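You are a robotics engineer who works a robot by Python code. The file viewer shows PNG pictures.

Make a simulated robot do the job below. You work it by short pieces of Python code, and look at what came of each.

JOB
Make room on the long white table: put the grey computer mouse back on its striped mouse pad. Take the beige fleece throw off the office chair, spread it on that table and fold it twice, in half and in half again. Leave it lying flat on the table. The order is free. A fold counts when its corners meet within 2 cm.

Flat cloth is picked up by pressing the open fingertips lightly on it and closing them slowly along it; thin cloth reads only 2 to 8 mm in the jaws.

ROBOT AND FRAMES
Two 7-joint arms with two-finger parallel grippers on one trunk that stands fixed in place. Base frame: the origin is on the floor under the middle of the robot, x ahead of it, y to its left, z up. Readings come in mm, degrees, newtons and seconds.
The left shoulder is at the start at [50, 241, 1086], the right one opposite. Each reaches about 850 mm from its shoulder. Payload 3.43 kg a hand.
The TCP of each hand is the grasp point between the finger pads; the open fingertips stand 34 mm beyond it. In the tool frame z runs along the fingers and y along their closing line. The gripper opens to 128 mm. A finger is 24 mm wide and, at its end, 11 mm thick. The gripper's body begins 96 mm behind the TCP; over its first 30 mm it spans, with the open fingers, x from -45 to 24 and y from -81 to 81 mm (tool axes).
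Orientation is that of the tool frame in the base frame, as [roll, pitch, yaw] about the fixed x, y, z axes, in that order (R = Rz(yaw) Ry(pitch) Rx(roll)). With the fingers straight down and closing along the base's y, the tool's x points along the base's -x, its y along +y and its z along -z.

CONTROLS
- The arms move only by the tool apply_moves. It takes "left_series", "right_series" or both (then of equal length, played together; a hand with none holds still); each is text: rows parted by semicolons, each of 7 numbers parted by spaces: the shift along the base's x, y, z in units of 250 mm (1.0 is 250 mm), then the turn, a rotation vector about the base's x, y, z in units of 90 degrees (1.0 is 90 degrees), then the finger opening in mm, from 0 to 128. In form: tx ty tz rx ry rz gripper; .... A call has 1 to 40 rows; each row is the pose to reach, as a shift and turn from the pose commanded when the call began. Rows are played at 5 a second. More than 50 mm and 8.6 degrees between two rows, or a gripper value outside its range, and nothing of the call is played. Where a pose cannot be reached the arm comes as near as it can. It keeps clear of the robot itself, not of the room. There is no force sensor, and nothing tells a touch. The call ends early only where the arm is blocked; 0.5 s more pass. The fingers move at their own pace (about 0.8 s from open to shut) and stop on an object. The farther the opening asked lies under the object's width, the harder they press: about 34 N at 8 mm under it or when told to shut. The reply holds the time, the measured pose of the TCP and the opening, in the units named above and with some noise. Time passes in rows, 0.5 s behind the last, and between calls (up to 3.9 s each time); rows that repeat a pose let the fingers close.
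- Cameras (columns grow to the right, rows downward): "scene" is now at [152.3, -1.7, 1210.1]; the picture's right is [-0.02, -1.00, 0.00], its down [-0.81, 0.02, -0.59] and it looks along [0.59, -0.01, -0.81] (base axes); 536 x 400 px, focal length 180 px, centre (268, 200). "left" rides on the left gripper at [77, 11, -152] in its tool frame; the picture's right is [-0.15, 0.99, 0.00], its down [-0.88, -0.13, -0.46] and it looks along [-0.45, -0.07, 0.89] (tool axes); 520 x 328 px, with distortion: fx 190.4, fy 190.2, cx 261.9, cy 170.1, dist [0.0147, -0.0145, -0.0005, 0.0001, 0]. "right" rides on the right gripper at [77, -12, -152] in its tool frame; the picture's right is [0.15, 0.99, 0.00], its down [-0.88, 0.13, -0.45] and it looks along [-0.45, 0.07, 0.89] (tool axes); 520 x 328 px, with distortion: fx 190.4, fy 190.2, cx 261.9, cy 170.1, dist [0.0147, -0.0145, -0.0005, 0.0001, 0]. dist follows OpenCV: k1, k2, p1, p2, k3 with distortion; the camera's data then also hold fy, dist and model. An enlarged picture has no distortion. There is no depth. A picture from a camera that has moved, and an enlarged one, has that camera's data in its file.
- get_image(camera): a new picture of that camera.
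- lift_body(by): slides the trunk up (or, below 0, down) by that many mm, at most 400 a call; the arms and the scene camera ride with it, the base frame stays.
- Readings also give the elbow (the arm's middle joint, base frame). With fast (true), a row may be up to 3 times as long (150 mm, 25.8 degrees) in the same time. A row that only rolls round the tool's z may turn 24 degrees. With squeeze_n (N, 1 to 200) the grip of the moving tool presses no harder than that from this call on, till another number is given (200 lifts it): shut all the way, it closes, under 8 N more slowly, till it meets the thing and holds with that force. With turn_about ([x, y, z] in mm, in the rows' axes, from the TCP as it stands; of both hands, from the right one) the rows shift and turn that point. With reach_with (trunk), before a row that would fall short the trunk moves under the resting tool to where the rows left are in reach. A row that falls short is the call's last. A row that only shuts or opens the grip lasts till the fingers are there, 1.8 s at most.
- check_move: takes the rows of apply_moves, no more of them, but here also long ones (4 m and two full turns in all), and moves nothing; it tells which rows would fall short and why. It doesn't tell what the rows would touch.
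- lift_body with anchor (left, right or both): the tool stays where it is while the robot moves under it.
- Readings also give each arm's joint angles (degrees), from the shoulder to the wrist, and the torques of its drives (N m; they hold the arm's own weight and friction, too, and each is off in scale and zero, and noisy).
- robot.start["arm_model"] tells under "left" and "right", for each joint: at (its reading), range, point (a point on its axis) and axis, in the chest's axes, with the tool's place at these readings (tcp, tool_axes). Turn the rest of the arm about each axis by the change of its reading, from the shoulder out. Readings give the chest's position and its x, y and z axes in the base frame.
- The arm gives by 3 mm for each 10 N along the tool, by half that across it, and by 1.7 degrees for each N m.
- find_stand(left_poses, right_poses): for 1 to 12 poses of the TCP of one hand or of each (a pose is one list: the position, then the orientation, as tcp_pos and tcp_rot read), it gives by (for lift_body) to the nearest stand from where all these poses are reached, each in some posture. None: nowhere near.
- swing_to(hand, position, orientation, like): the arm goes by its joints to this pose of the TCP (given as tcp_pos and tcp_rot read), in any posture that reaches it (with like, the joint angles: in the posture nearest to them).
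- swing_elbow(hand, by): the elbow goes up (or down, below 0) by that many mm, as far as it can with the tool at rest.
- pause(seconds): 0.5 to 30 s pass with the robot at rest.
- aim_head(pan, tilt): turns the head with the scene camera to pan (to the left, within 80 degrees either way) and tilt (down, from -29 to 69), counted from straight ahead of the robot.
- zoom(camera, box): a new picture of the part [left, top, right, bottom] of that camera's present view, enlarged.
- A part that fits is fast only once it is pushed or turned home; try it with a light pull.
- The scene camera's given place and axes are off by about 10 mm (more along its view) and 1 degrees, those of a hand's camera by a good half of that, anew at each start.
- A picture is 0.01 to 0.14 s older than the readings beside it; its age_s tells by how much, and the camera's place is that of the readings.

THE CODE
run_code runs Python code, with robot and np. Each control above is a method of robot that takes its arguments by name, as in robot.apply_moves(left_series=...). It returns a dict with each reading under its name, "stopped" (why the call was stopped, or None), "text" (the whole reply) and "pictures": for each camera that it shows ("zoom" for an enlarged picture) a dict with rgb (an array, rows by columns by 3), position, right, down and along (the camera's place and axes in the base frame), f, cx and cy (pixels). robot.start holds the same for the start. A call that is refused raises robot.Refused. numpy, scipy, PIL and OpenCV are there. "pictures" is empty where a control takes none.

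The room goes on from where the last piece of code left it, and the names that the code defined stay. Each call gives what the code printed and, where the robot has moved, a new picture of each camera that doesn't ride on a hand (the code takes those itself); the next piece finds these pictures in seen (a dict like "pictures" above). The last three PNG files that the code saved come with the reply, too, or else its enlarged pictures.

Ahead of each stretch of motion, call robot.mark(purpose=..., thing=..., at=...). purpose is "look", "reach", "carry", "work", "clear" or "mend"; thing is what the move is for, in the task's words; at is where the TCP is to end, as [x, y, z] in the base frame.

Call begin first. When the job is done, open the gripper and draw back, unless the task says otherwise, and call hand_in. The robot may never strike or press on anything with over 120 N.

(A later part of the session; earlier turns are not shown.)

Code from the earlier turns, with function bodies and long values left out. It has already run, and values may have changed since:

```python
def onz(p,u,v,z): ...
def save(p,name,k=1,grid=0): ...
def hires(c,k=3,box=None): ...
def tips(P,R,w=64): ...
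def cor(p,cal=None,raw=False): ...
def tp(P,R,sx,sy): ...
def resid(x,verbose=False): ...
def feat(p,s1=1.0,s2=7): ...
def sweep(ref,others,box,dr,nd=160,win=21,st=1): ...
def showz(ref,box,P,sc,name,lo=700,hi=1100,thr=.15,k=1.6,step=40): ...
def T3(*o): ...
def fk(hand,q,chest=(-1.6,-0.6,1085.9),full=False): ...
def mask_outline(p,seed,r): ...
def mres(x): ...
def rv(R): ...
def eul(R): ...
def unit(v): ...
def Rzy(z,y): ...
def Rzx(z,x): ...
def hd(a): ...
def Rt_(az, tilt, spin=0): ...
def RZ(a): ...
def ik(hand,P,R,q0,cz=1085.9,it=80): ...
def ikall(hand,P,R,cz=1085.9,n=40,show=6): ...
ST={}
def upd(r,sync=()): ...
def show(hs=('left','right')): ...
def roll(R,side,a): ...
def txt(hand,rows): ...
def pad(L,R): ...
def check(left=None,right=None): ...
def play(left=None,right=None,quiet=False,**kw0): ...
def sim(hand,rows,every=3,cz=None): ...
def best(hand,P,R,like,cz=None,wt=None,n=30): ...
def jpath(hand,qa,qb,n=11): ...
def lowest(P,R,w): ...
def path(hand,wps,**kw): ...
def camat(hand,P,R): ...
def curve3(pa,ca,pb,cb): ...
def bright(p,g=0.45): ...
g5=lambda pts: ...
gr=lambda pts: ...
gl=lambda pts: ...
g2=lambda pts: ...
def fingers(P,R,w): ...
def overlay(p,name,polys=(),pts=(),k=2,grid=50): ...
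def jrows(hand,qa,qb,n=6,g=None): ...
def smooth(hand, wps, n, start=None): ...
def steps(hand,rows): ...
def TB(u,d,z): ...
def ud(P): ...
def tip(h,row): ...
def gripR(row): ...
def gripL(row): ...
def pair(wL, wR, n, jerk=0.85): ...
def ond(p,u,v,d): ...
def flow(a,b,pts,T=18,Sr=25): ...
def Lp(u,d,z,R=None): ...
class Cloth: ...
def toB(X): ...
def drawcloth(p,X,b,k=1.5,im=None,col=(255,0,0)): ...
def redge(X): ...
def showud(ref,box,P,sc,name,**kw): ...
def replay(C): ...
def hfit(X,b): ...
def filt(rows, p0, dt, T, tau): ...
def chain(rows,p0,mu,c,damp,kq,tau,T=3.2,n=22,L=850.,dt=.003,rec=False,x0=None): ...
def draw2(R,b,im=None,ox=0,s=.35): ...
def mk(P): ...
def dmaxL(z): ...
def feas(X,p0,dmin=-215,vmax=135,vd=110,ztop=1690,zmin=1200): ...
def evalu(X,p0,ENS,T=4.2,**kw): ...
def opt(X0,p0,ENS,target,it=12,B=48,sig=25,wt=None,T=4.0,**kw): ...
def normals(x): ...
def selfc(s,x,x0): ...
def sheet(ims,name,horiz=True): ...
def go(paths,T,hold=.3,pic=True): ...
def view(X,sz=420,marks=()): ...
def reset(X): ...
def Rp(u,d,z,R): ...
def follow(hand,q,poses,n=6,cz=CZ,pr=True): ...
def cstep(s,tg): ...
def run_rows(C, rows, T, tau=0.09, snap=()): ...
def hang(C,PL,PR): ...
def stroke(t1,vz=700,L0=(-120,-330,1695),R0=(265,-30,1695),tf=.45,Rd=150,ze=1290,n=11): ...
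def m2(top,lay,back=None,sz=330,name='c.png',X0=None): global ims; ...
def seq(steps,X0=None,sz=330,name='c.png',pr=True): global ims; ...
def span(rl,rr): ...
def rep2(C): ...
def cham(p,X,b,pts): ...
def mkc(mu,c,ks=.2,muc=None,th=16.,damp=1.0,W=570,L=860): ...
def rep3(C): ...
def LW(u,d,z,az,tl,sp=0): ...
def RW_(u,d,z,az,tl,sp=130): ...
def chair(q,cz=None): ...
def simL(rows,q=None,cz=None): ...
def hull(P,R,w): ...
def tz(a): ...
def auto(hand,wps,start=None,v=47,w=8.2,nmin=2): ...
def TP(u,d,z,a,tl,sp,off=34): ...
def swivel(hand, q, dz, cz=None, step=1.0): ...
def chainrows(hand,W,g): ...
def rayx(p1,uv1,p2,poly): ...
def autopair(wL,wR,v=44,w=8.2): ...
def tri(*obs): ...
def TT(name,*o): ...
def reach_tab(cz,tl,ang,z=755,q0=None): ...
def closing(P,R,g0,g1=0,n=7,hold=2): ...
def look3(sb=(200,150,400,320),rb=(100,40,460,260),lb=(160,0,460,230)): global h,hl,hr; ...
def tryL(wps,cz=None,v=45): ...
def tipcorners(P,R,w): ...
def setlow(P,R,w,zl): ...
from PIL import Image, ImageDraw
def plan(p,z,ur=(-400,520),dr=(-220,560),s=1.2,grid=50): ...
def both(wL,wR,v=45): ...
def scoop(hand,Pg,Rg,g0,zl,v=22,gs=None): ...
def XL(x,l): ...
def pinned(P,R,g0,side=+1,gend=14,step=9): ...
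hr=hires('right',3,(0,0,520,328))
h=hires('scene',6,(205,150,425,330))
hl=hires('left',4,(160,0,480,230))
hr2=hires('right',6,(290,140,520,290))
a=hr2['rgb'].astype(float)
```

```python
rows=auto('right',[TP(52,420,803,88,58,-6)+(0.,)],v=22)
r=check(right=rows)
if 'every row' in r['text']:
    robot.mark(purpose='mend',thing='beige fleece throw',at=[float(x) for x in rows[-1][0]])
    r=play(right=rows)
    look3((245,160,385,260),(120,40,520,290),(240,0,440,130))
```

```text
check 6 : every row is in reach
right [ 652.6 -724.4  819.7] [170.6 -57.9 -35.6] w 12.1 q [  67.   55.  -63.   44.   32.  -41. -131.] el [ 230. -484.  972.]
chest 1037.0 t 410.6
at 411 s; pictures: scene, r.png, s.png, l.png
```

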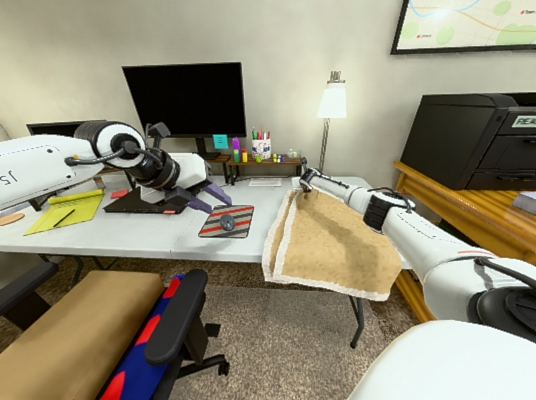

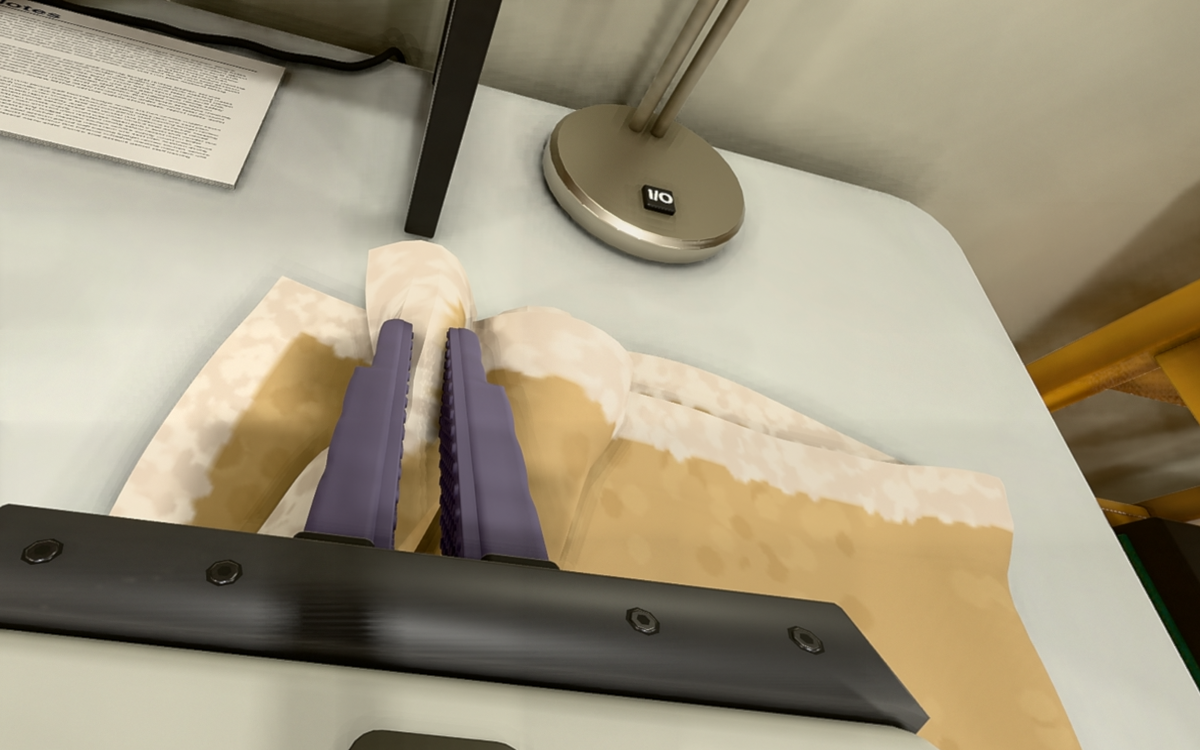

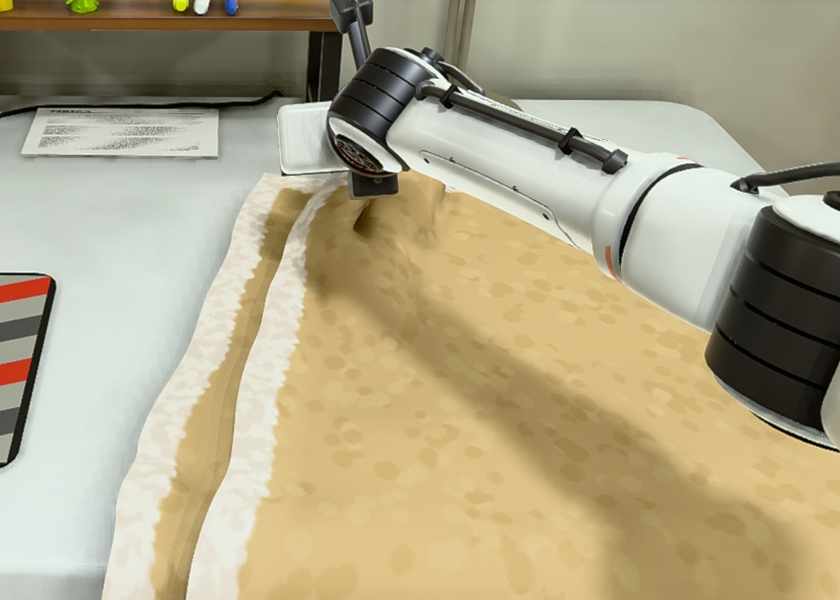

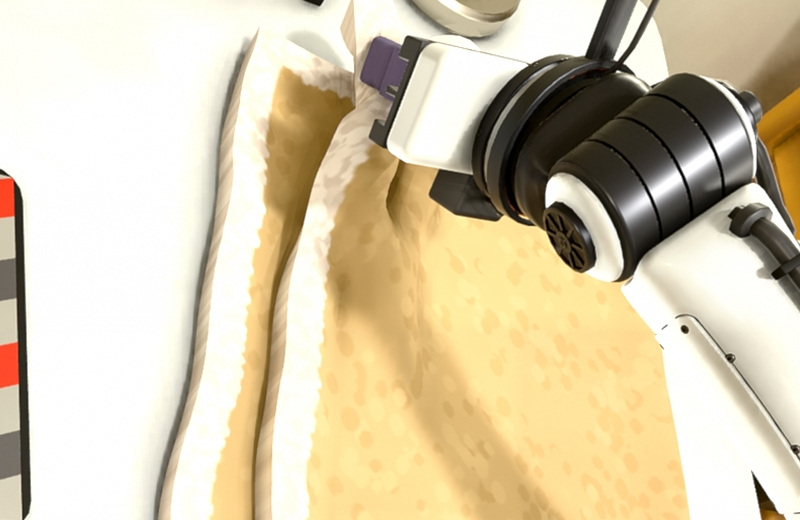

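```python
TT('B',(hr,282,277),(h,263,174),(hl,258,28))
print('B onz',ud(onz(cor(hr),282,277,758)).round(),'Ffar',ud(onz(cor(hr),1003,477,770)).round(),'kink',ud(onz(cor(hr),630,355,765)).round(),ud(onz(cor(hr),630,395,775)).round())
hr2=hires('right',8,(200,110,370,220)); hr2['cam']='right'
a=hr2['rgb'].astype(float)
Image.fromarray(np.clip((a-150)*2.0+90,0,255).astype(np.uint8)).save('r.png')
plan(hr,765,(-150,450),(250,560),2.2).save('p.png')
```

```text
B [-16. 476. 758.] [0.9 1.7 0.9]
B onz [-15. 477. 758.] Ffar [350. 439. 770.] kink [158. 469. 765.] [150. 438. 775.]
at 411 s; pictures: r.png, p.png
```

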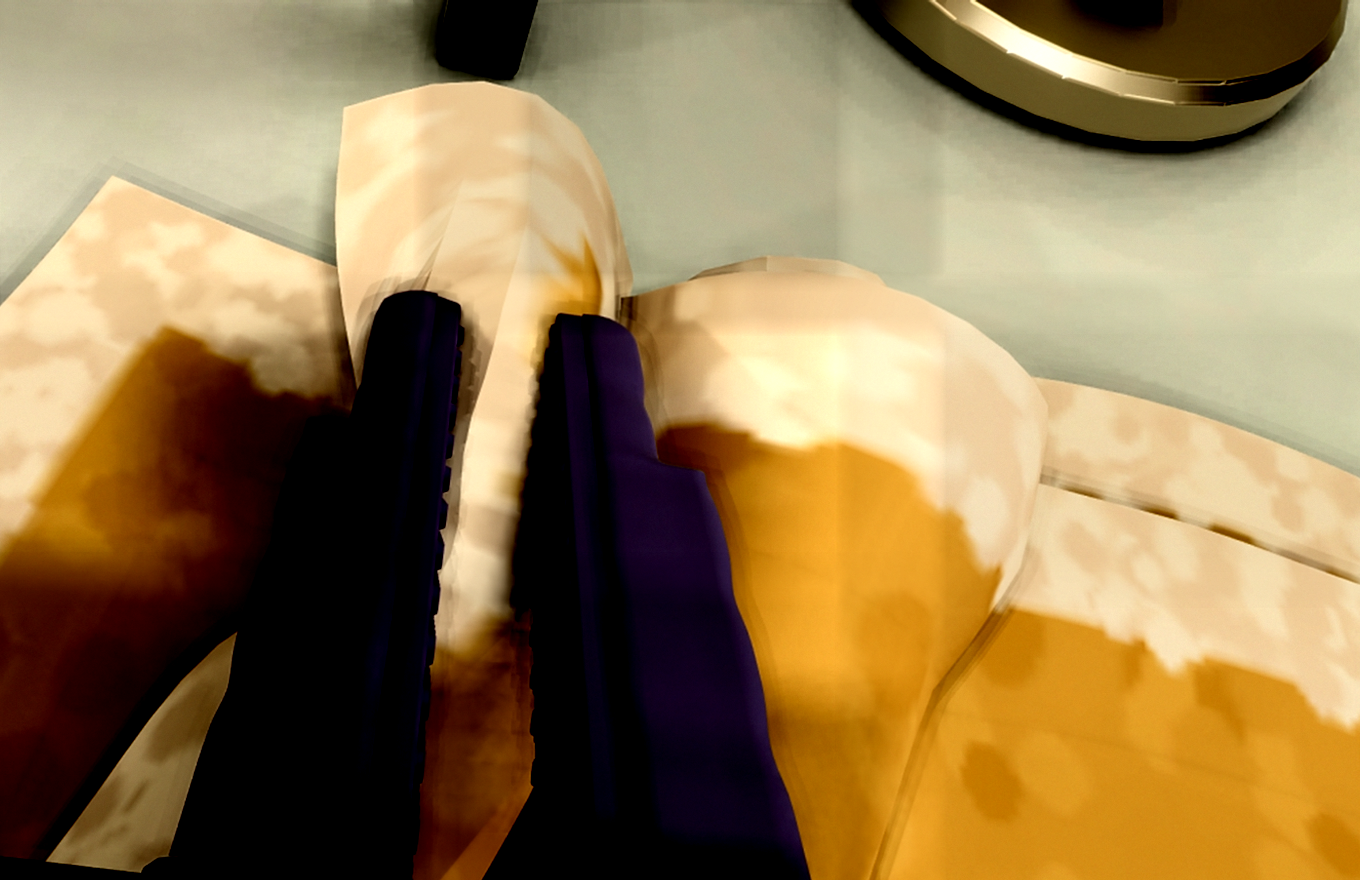

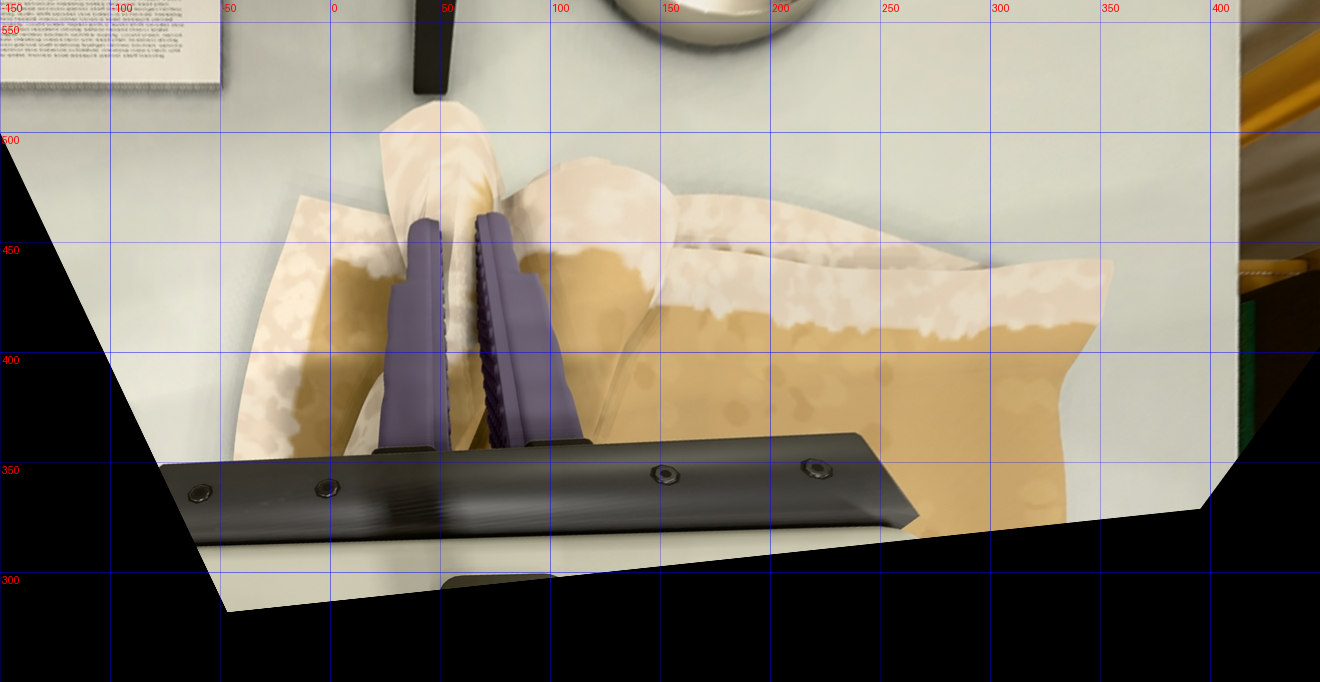

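```python
P1,R1=TP(31,428,772,88,59,-6); P1=setlow(P1,R1,12,760)
P2,R2=TP(-29,421,772,98,60,-6); P2=setlow(P2,R2,12,760)
print(ud(P1),ud(P2))
a=auto('right',[(P1+np.array([0,0,16.]),R1,0.),(P1,R1,0.)],v=16)
b=auto('right',[(P2,R2,0.)],start=(P1,R1,0.),v=12)
rows=a+b
r=check(right=rows)
sim('right',rows,3)
```

```text
[ 29.98 398.87 789.26] [-24.9  391.84 788.87]
check 14 : every row is in reach
0 [ 656. -724.  820.] [  68.   54.  -63.   41.   32.  -41. -132.] 0.0 0.0 [ 235. -481.  971.]
3 [ 673. -715.  793.] [  68.   47.  -64.   31.   29.  -35. -131.] 0.0 0.0 [ 260. -456.  961.]
6 [ 676. -712.  789.] [  68.   47.  -64.   31.   29.  -34. -131.] 0.0 0.0 [ 260. -455.  959.]
9 [ 693. -689.  789.] [  67.   46.  -64.   32.   31.  -32. -135.] 0.0 0.0 [ 261. -454.  957.]
12 [ 706. -673.  789.] [  67.   46.  -64.   32.   34.  -30. -138.] 0.0 0.0 [ 264. -451.  956.]
13 [ 707. -672.  789.] [  67.   46.  -64.   32.   34.  -29. -139.] 0.0 0.0 [ 264. -451.  956.]
at 411 s; pictures: scene
```

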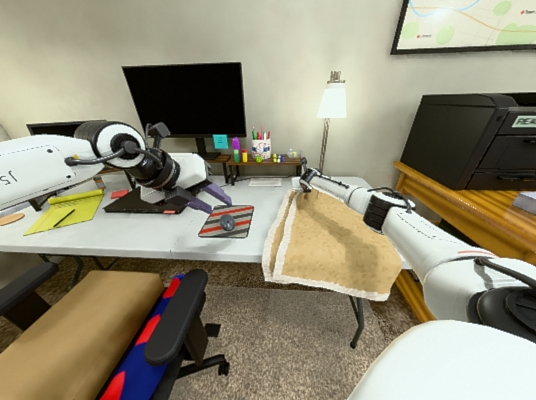

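```python
robot.mark(purpose='mend',thing='beige fleece throw',at=[float(x) for x in rows[-1][0]])
r=play(right=rows)
look3((245,160,385,260),(120,40,520,290),(240,0,440,130))
```

```text
right [ 705.7 -671.5  789.8] [169.1 -60.  -25.3] w 11.6 q [  67.   46.  -64.   33.   32.  -30. -136.] el [ 265. -453.  955.]
chest 1037.0 t 413.6
at 414 s; pictures: scene, r.png, s.png, l.png
```

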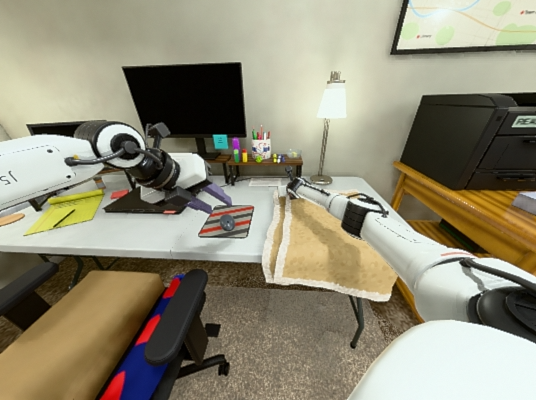

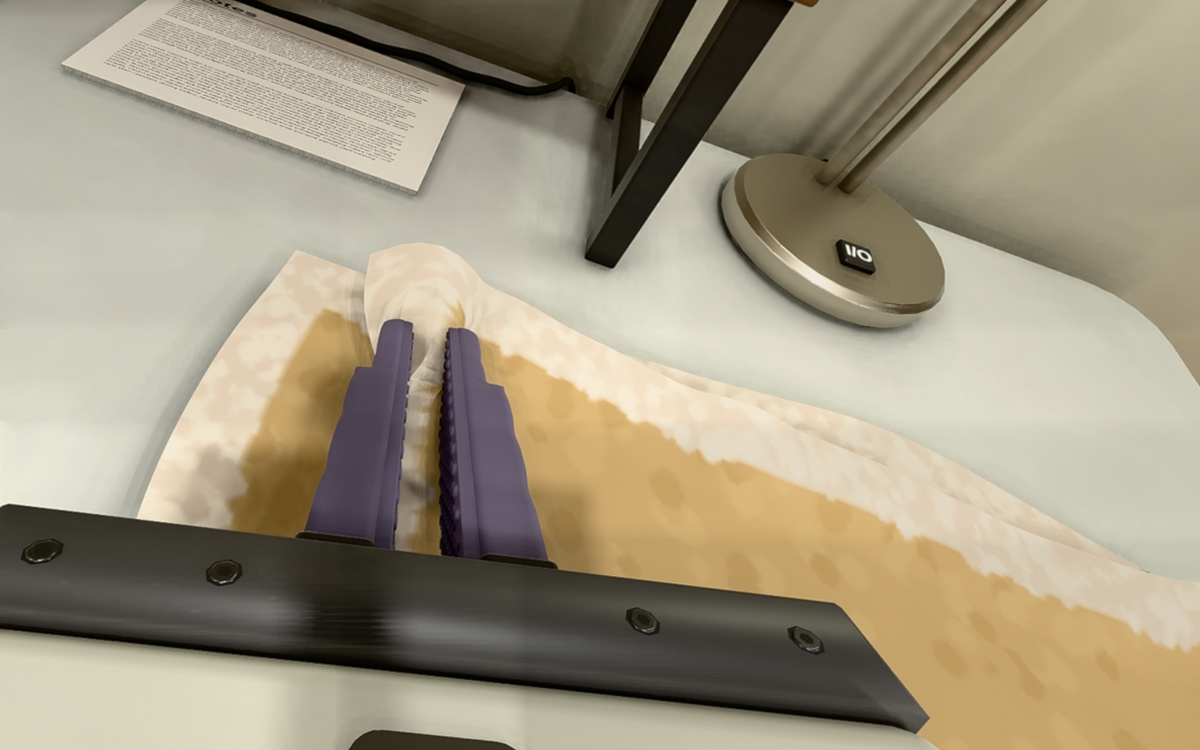

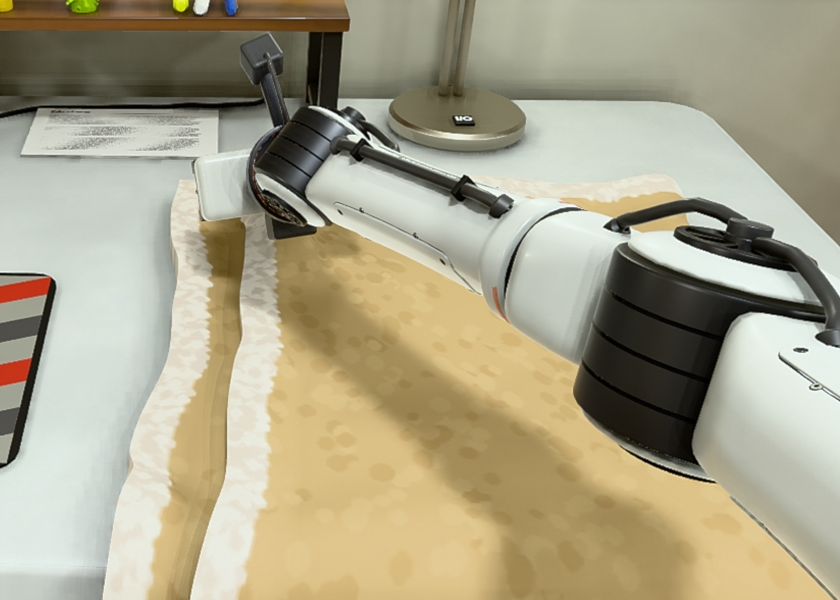

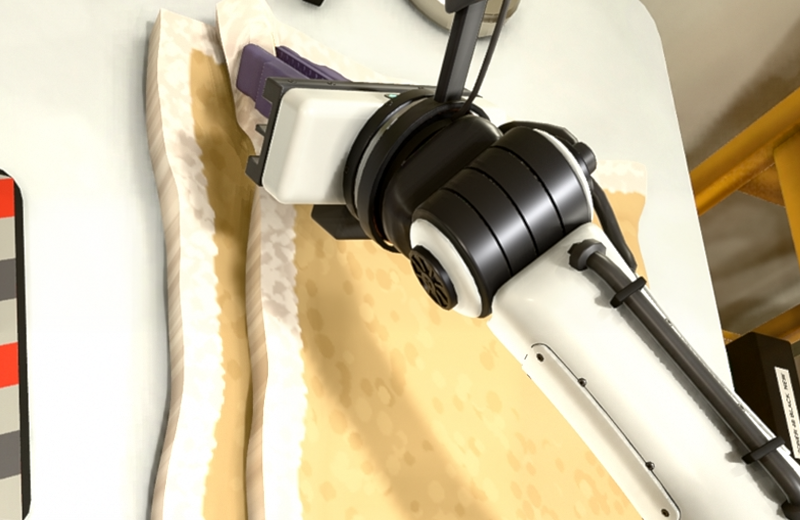

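```python
TT('B',(hr,296,250),(h,179,180),(hl,161,9))
TT('A',(hr,371,254),(hl,220,4))
TT('Ffar',(h,672,176),(hl,648,165))
plan(hr,765,(-150,450),(250,560),2.2).save('p.png')
```

```text
B [-94. 458. 761.] [0.5 1.6 1.2]
A [-60. 449. 783.] [0.3 0.3]
Ffar [336. 440. 780.] [1.7 1.7]
at 414 s; pictures: p.png
```

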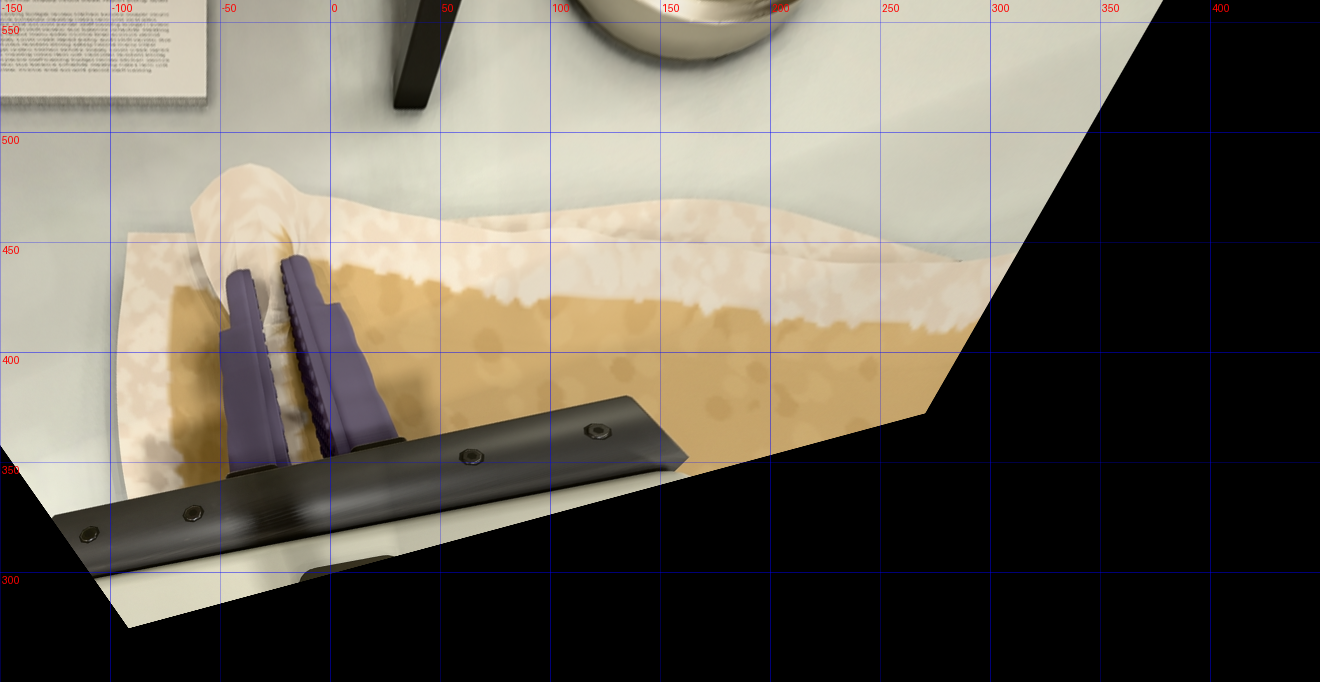

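```python
wps=[TP(-30,410,815,98,59,-6)+(0.,),TP(-42,402,838,99,59,-6)+(0.,),TP(-54,410,812,99,60,-6)+(0.,),TP(-51,417,786,98,61,-6)+(0.,)]
rows=auto('right',wps,v=24)
r=check(right=rows)
if 'every row' in r['text']:
    robot.mark(purpose='work',thing='beige fleece throw',at=[float(x) for x in rows[-1][0]])
    r=play(right=rows)
    look3((245,160,385,260),(120,40,520,290),(240,0,440,130))
```

```text
check 9 : every row is in reach
right [ 719.6 -653.1  800.8] [169.5 -60.8 -24.7] w 10.5 q [  68.   45.  -64.   36.   29.  -32. -134.] el [ 267. -449.  958.]
chest 1037.0 t 415.9
at 416 s; pictures: scene, r.png, s.png, l.png
```

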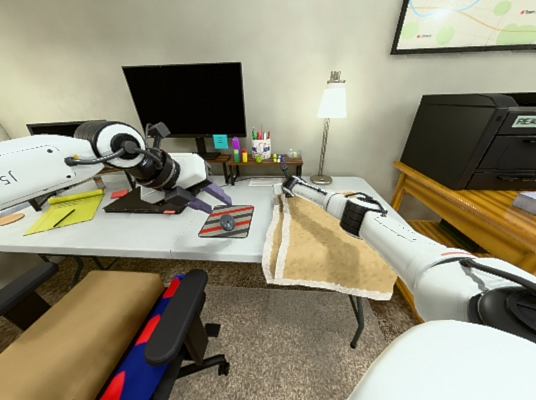

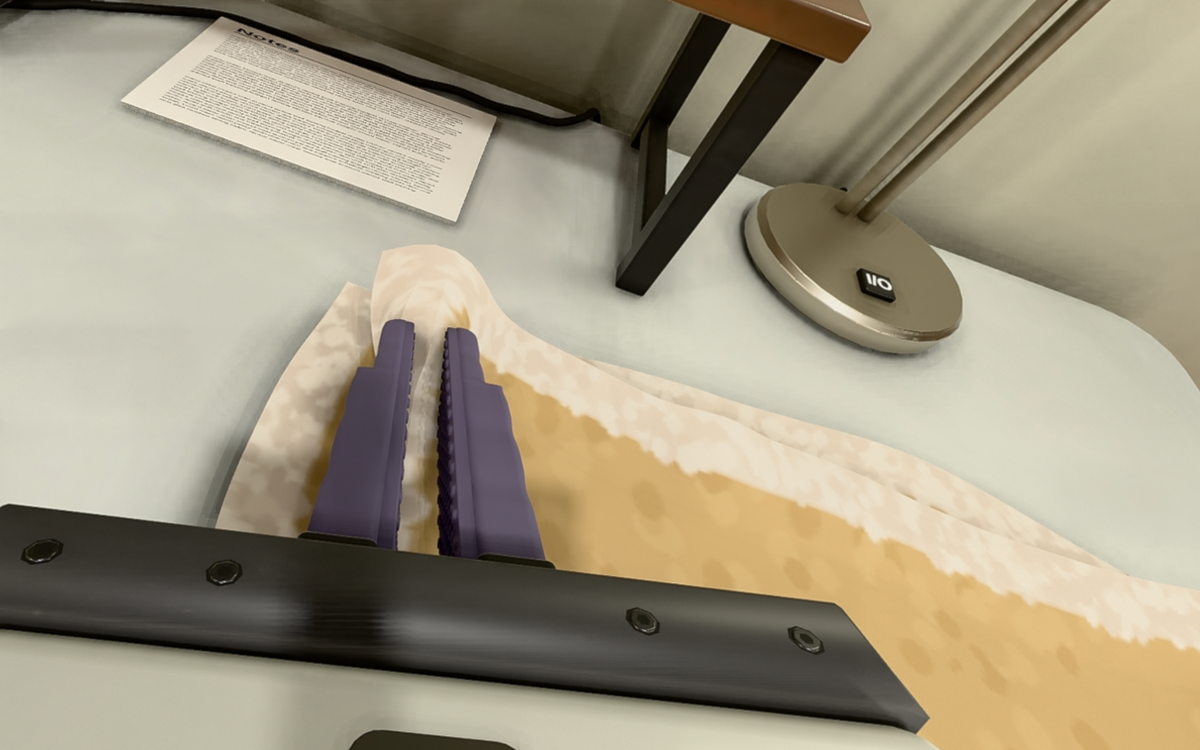

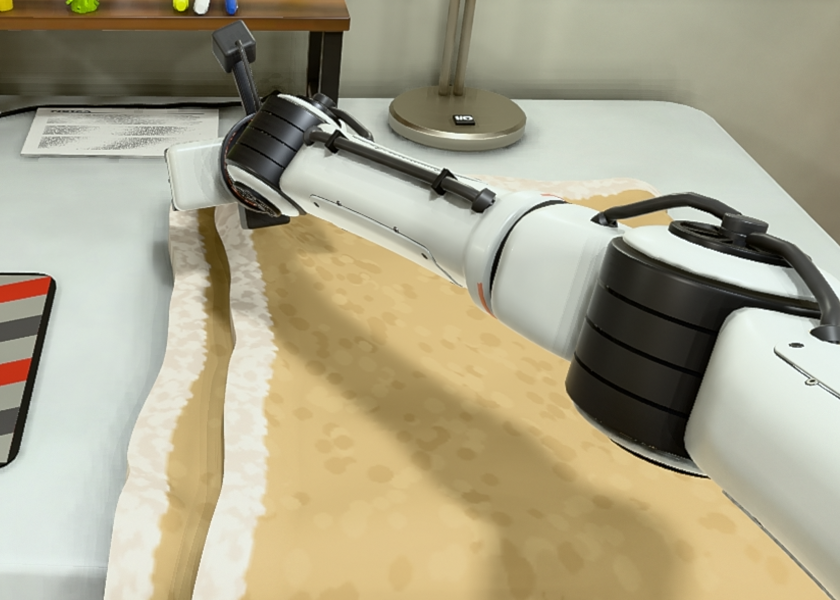

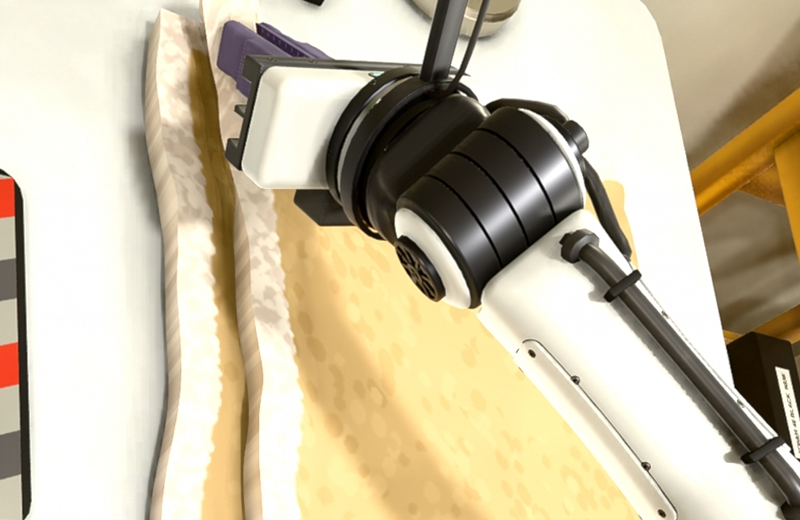

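```python
P,R=TP(-48,422,777,97,61,-6); P=setlow(P,R,11,765)
rows=[(P,R,0.)]
for g in (20,30,42,54):
    rows.append((P-R[:,1]*(g-11)/2,R,float(g)))
Pe=rows[-1][0]
print(ud(Pe),tipcorners(Pe,R,54)[:,2].min())
rows+=[rows[-1]]
rows+=auto('right',[(Pe+np.array([0,0,30.])-R[:,2]*12,R,54.),TP(-40,330,900,97,52,-6)+(60.,)],start=rows[-1],v=36)
r=check(right=rows)
if 'every row' in r['text']:
    robot.mark(purpose='clear',thing='beige fleece throw',at=[float(x) for x in rows[-1][0]])
    r=play(right=rows)
    look3((205,150,425,330),(120,40,520,290),(240,0,440,130))
```

```text
[-65.47 388.8  791.46] 761.0688258809719
check 14 : every row is in reach
!! right off by [ 0.8  1.9 -2.4] 0.2
right [ 653.6 -598.9  918.5] [172.3 -51.8 -28.3] w 59.5 q [  76.   61.  -62.   72.   40.  -66. -136.] el [ 211. -502. 1003.]
chest 1036.7 t 419.1
at 419 s; pictures: scene, r.png, s.png, l.png
```

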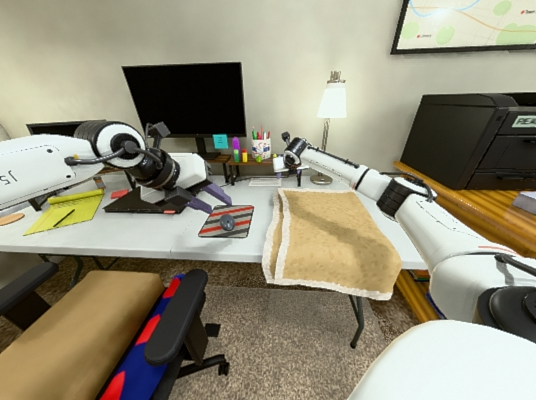

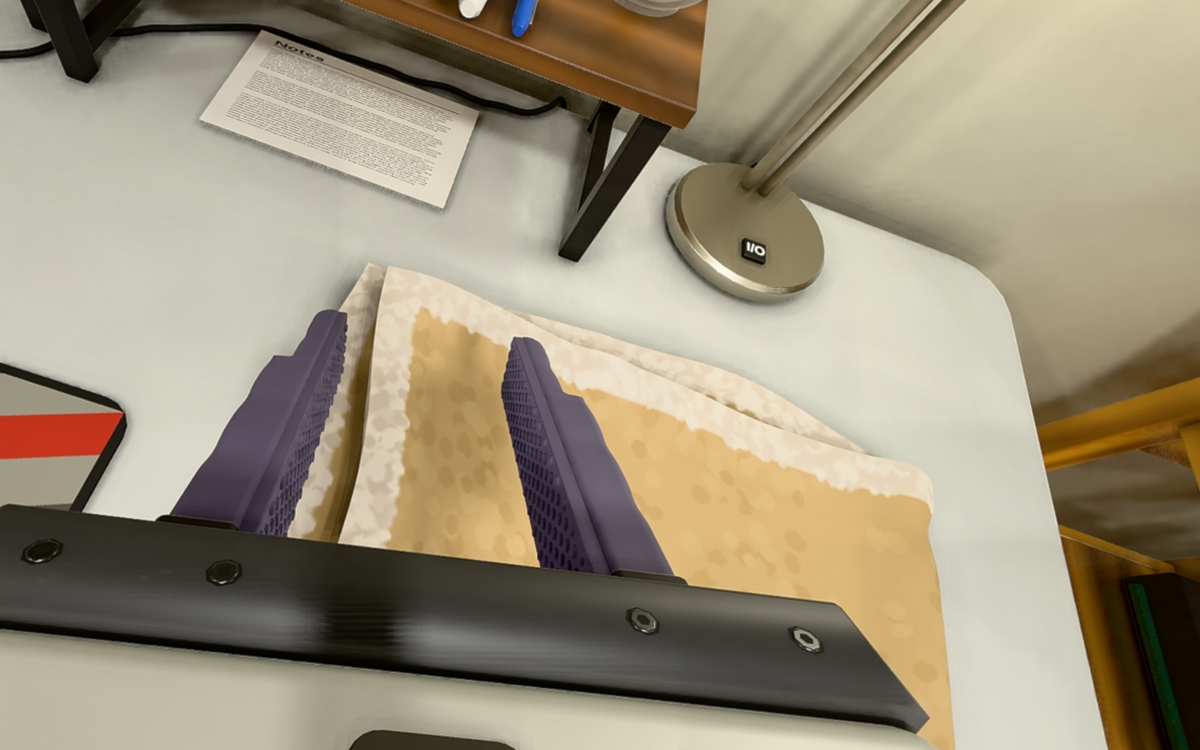

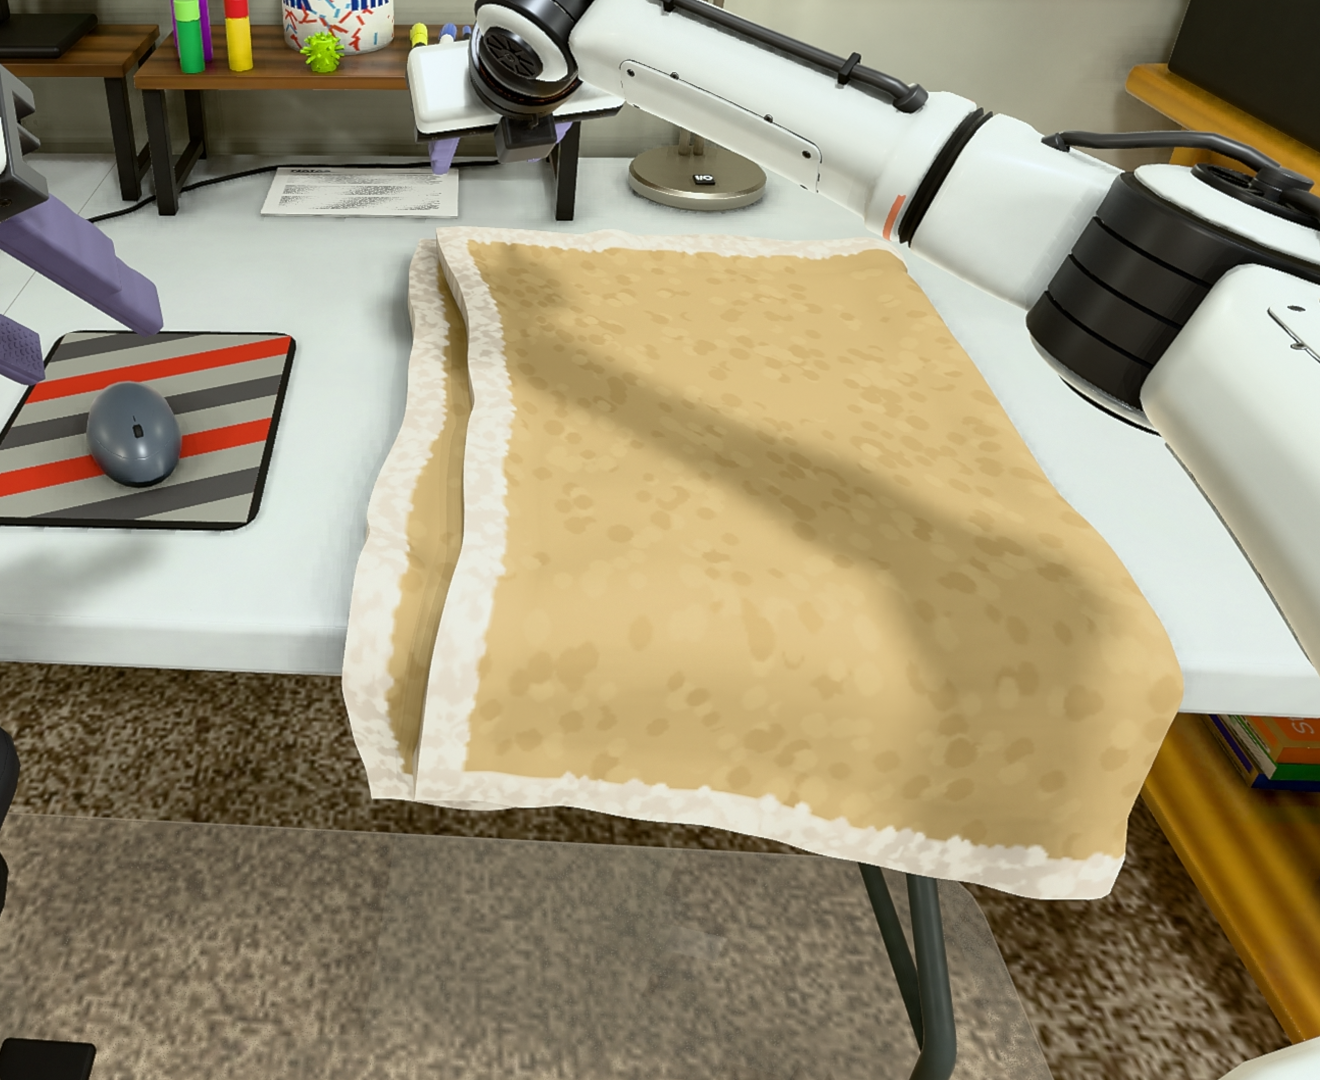

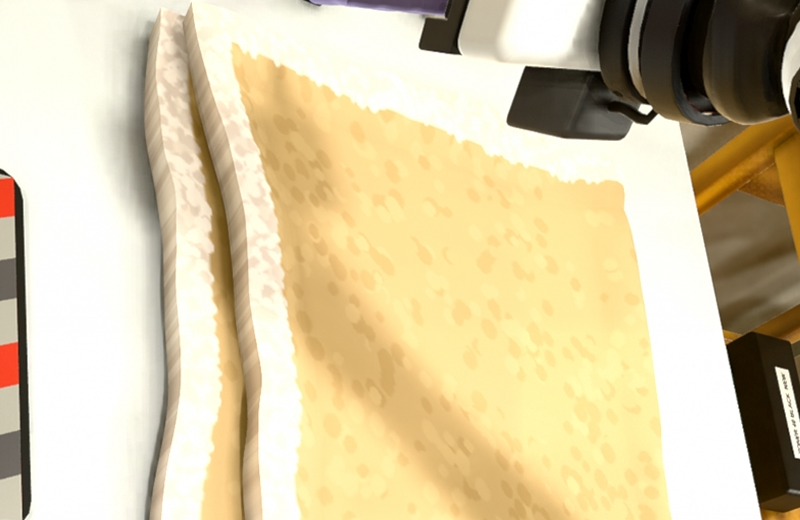

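```python
TT('B',(hr,369,263),(h,420,240),(hl,162,8))
TT('A',(hr,388,266),(h,437,227),(hl,192,3))
TT('Ffar',(hr,925,470),(h,895,243))
hl2=hires('left',6,(240,110,400,230)); hl2['cam']='left'; save(hl2,'l.png',1,False)
plan(h,770).save('ps.png')
plan(hr,772,(-150,450),(250,560),2.2).save('p.png')
```

```text
B [-93. 459. 760.] [0.3 1.8 1.6]
A [-78. 450. 777.] [0.1 0.3 0.3]
Ffar [326. 451. 763.] [1.9 1.9]
at 419 s; pictures: l.png, ps.png, p.png
```

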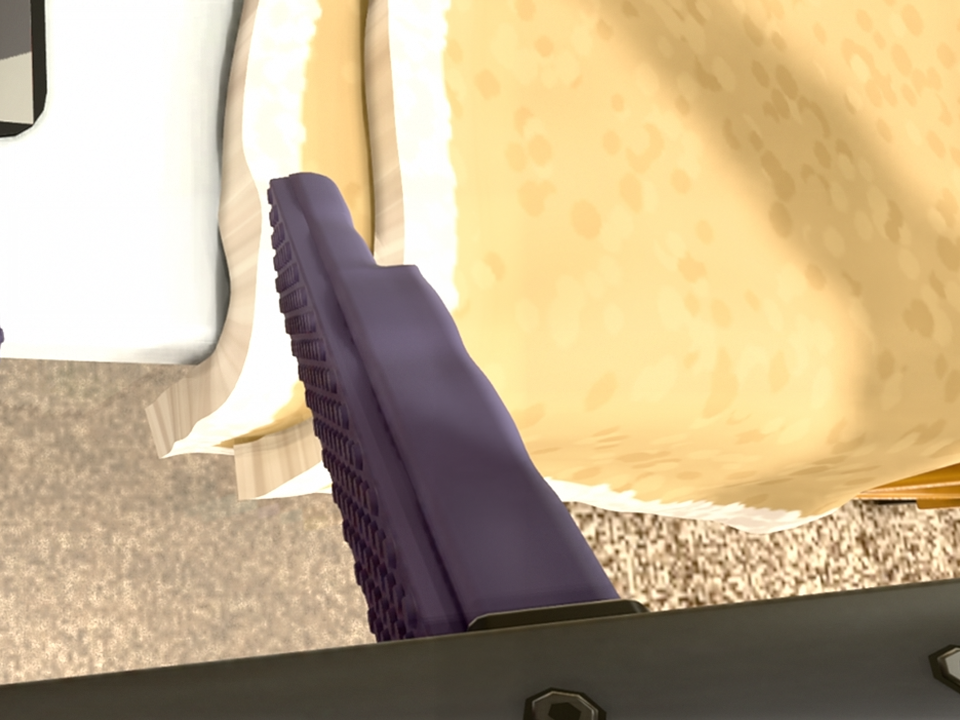

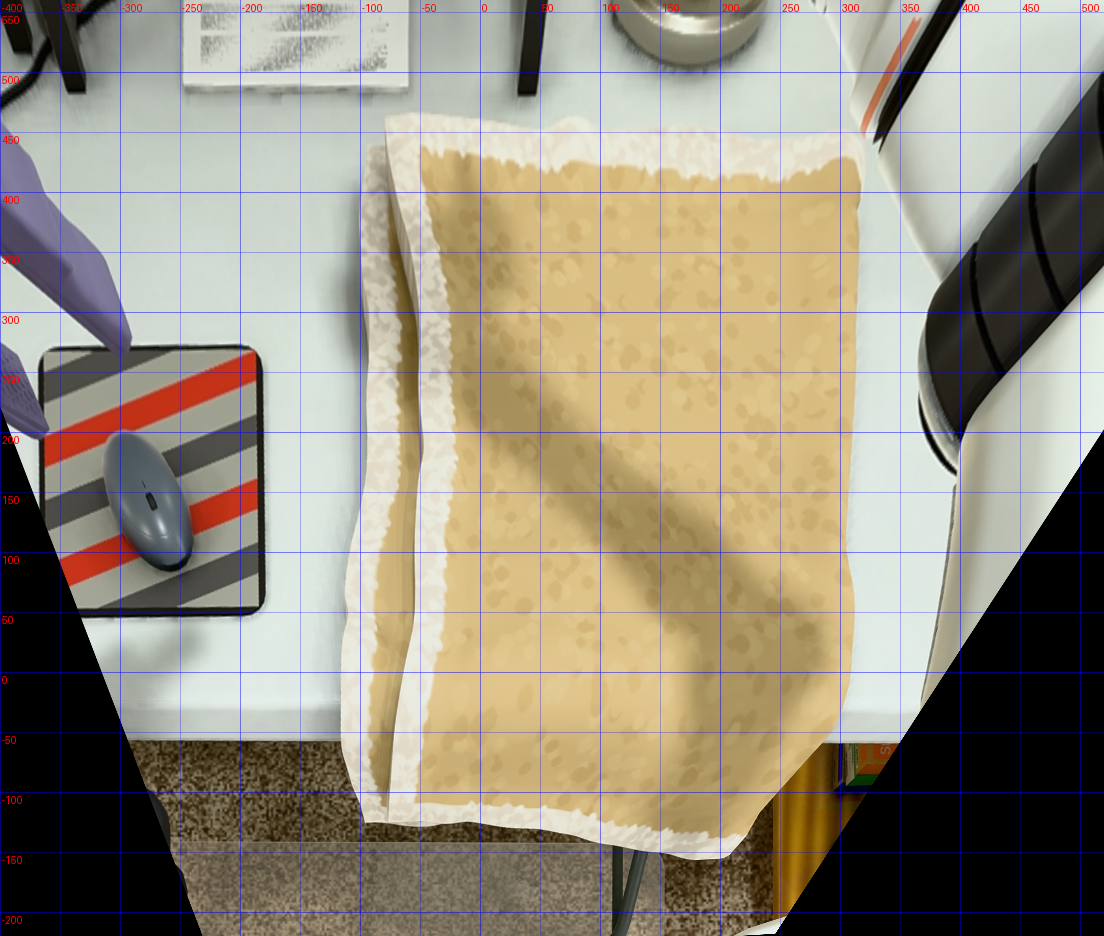

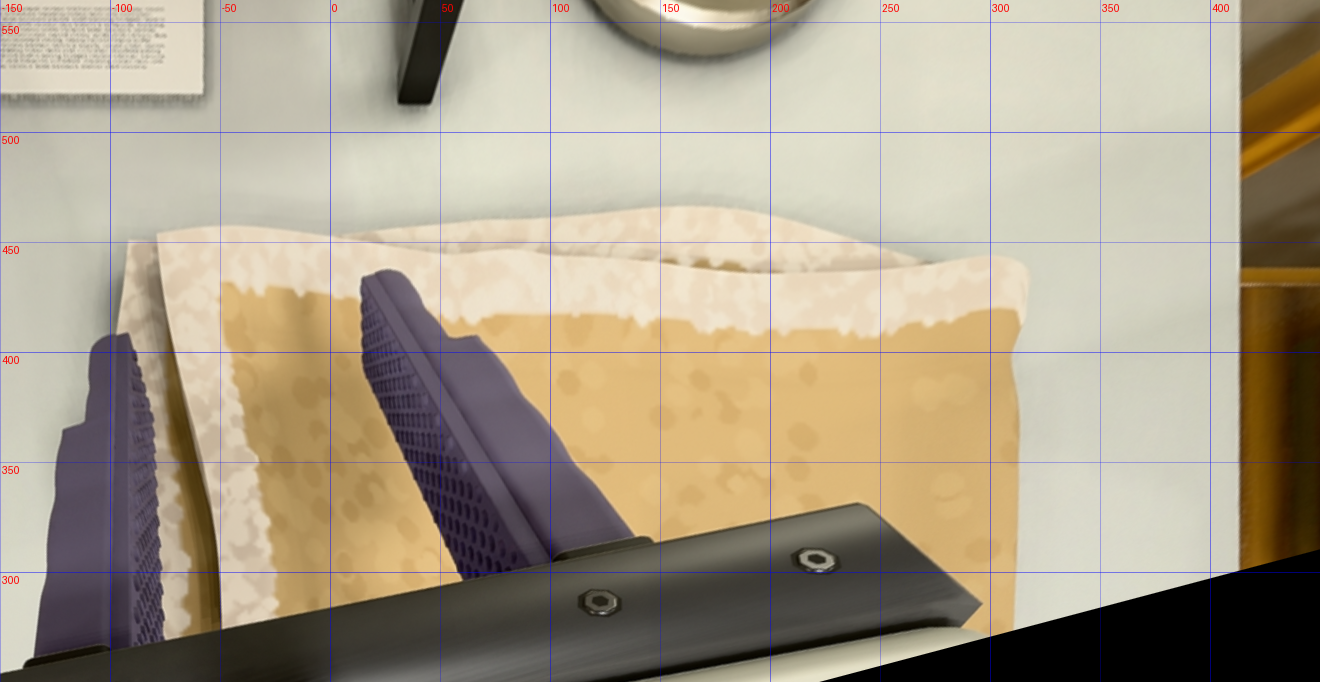

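```python
TT('C',(h,372,798),(hl2,162,457))
TT('D',(h,414,799),(hl2,240,499))
P,R=TP(-48,411,775,99,57,-6); P=setlow(P,R,58,762)
tc=tipcorners(P,R,58); print(ud(tc).round())
overlay(hr,'o.png',fingers(P,R,58),(),1,0)
rows=auto('right',[(P+np.array([0,0,40.])-R[:,2]*12,R,58.),(P,R,58.)],v=34)+[(P,R,58.)]+pinned(P,R,58)
r=check(right=rows)
```

```text
C [-105.  -28.  636.] [1.8 1.8]
D [-79. -50. 667.] [1.4 1.4]
[[-74. 399. 763.]
 [-85. 396. 762.]
 [-18. 411. 768.]
 [ -7. 413. 769.]
 [-78. 411. 783.]
 [-89. 409. 782.]
 [-22. 423. 788.]
 [-11. 426. 789.]]
check 17 : every row is in reach
at 419 s; pictures: scene, o.png
```

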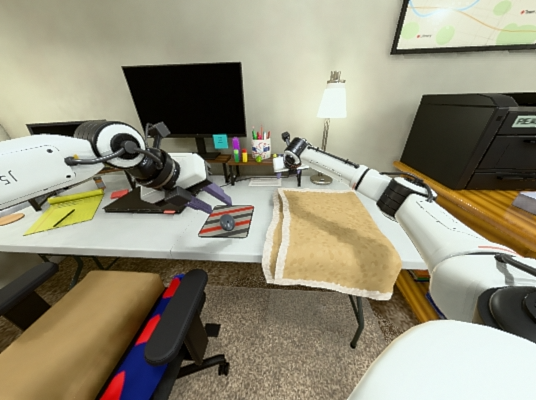

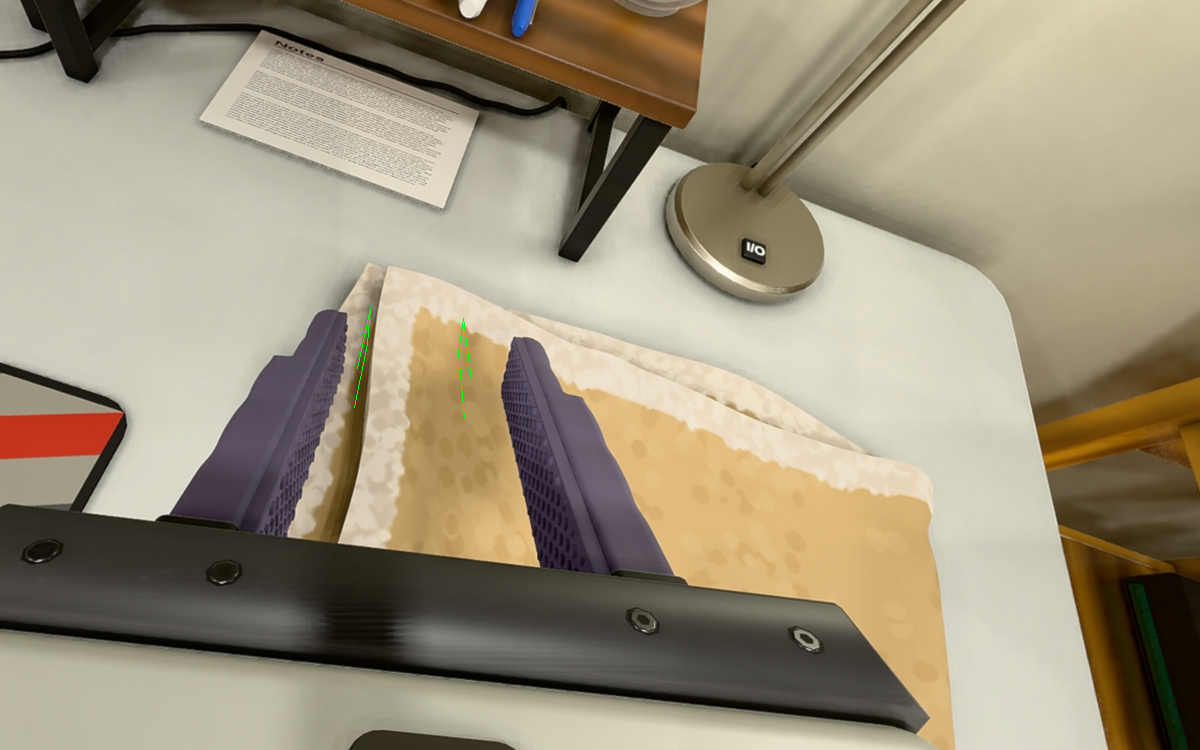

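```python
P,R=TP(-50,412,775,99,57,-6); P=setlow(P,R,60,761.5)
rows=auto('right',[(P+np.array([0,0,40.])-R[:,2]*12,R,60.),(P,R,60.)],v=34)+[(P,R,60.)]+pinned(P,R,60)
robot.mark(purpose='reach',thing='beige fleece throw',at=[float(x) for x in rows[-1][0]])
r=play(right=rows)
print(ud(ST['right']['P']+34*ST['right']['R'][:,2]))
look3((245,160,385,260),(120,40,520,290),(240,0,440,130))
```

```text
right [ 704.1 -669.9  794.1] [170.5 -56.8 -24.8] w 11.2 q [  68.   47.  -63.   34.   39.  -33. -145.] el [ 262. -455.  957.]
chest 1036.7 t 423.8
[-28.61 416.84 775.74]
at 424 s; pictures: scene, r.png, s.png, l.png
```

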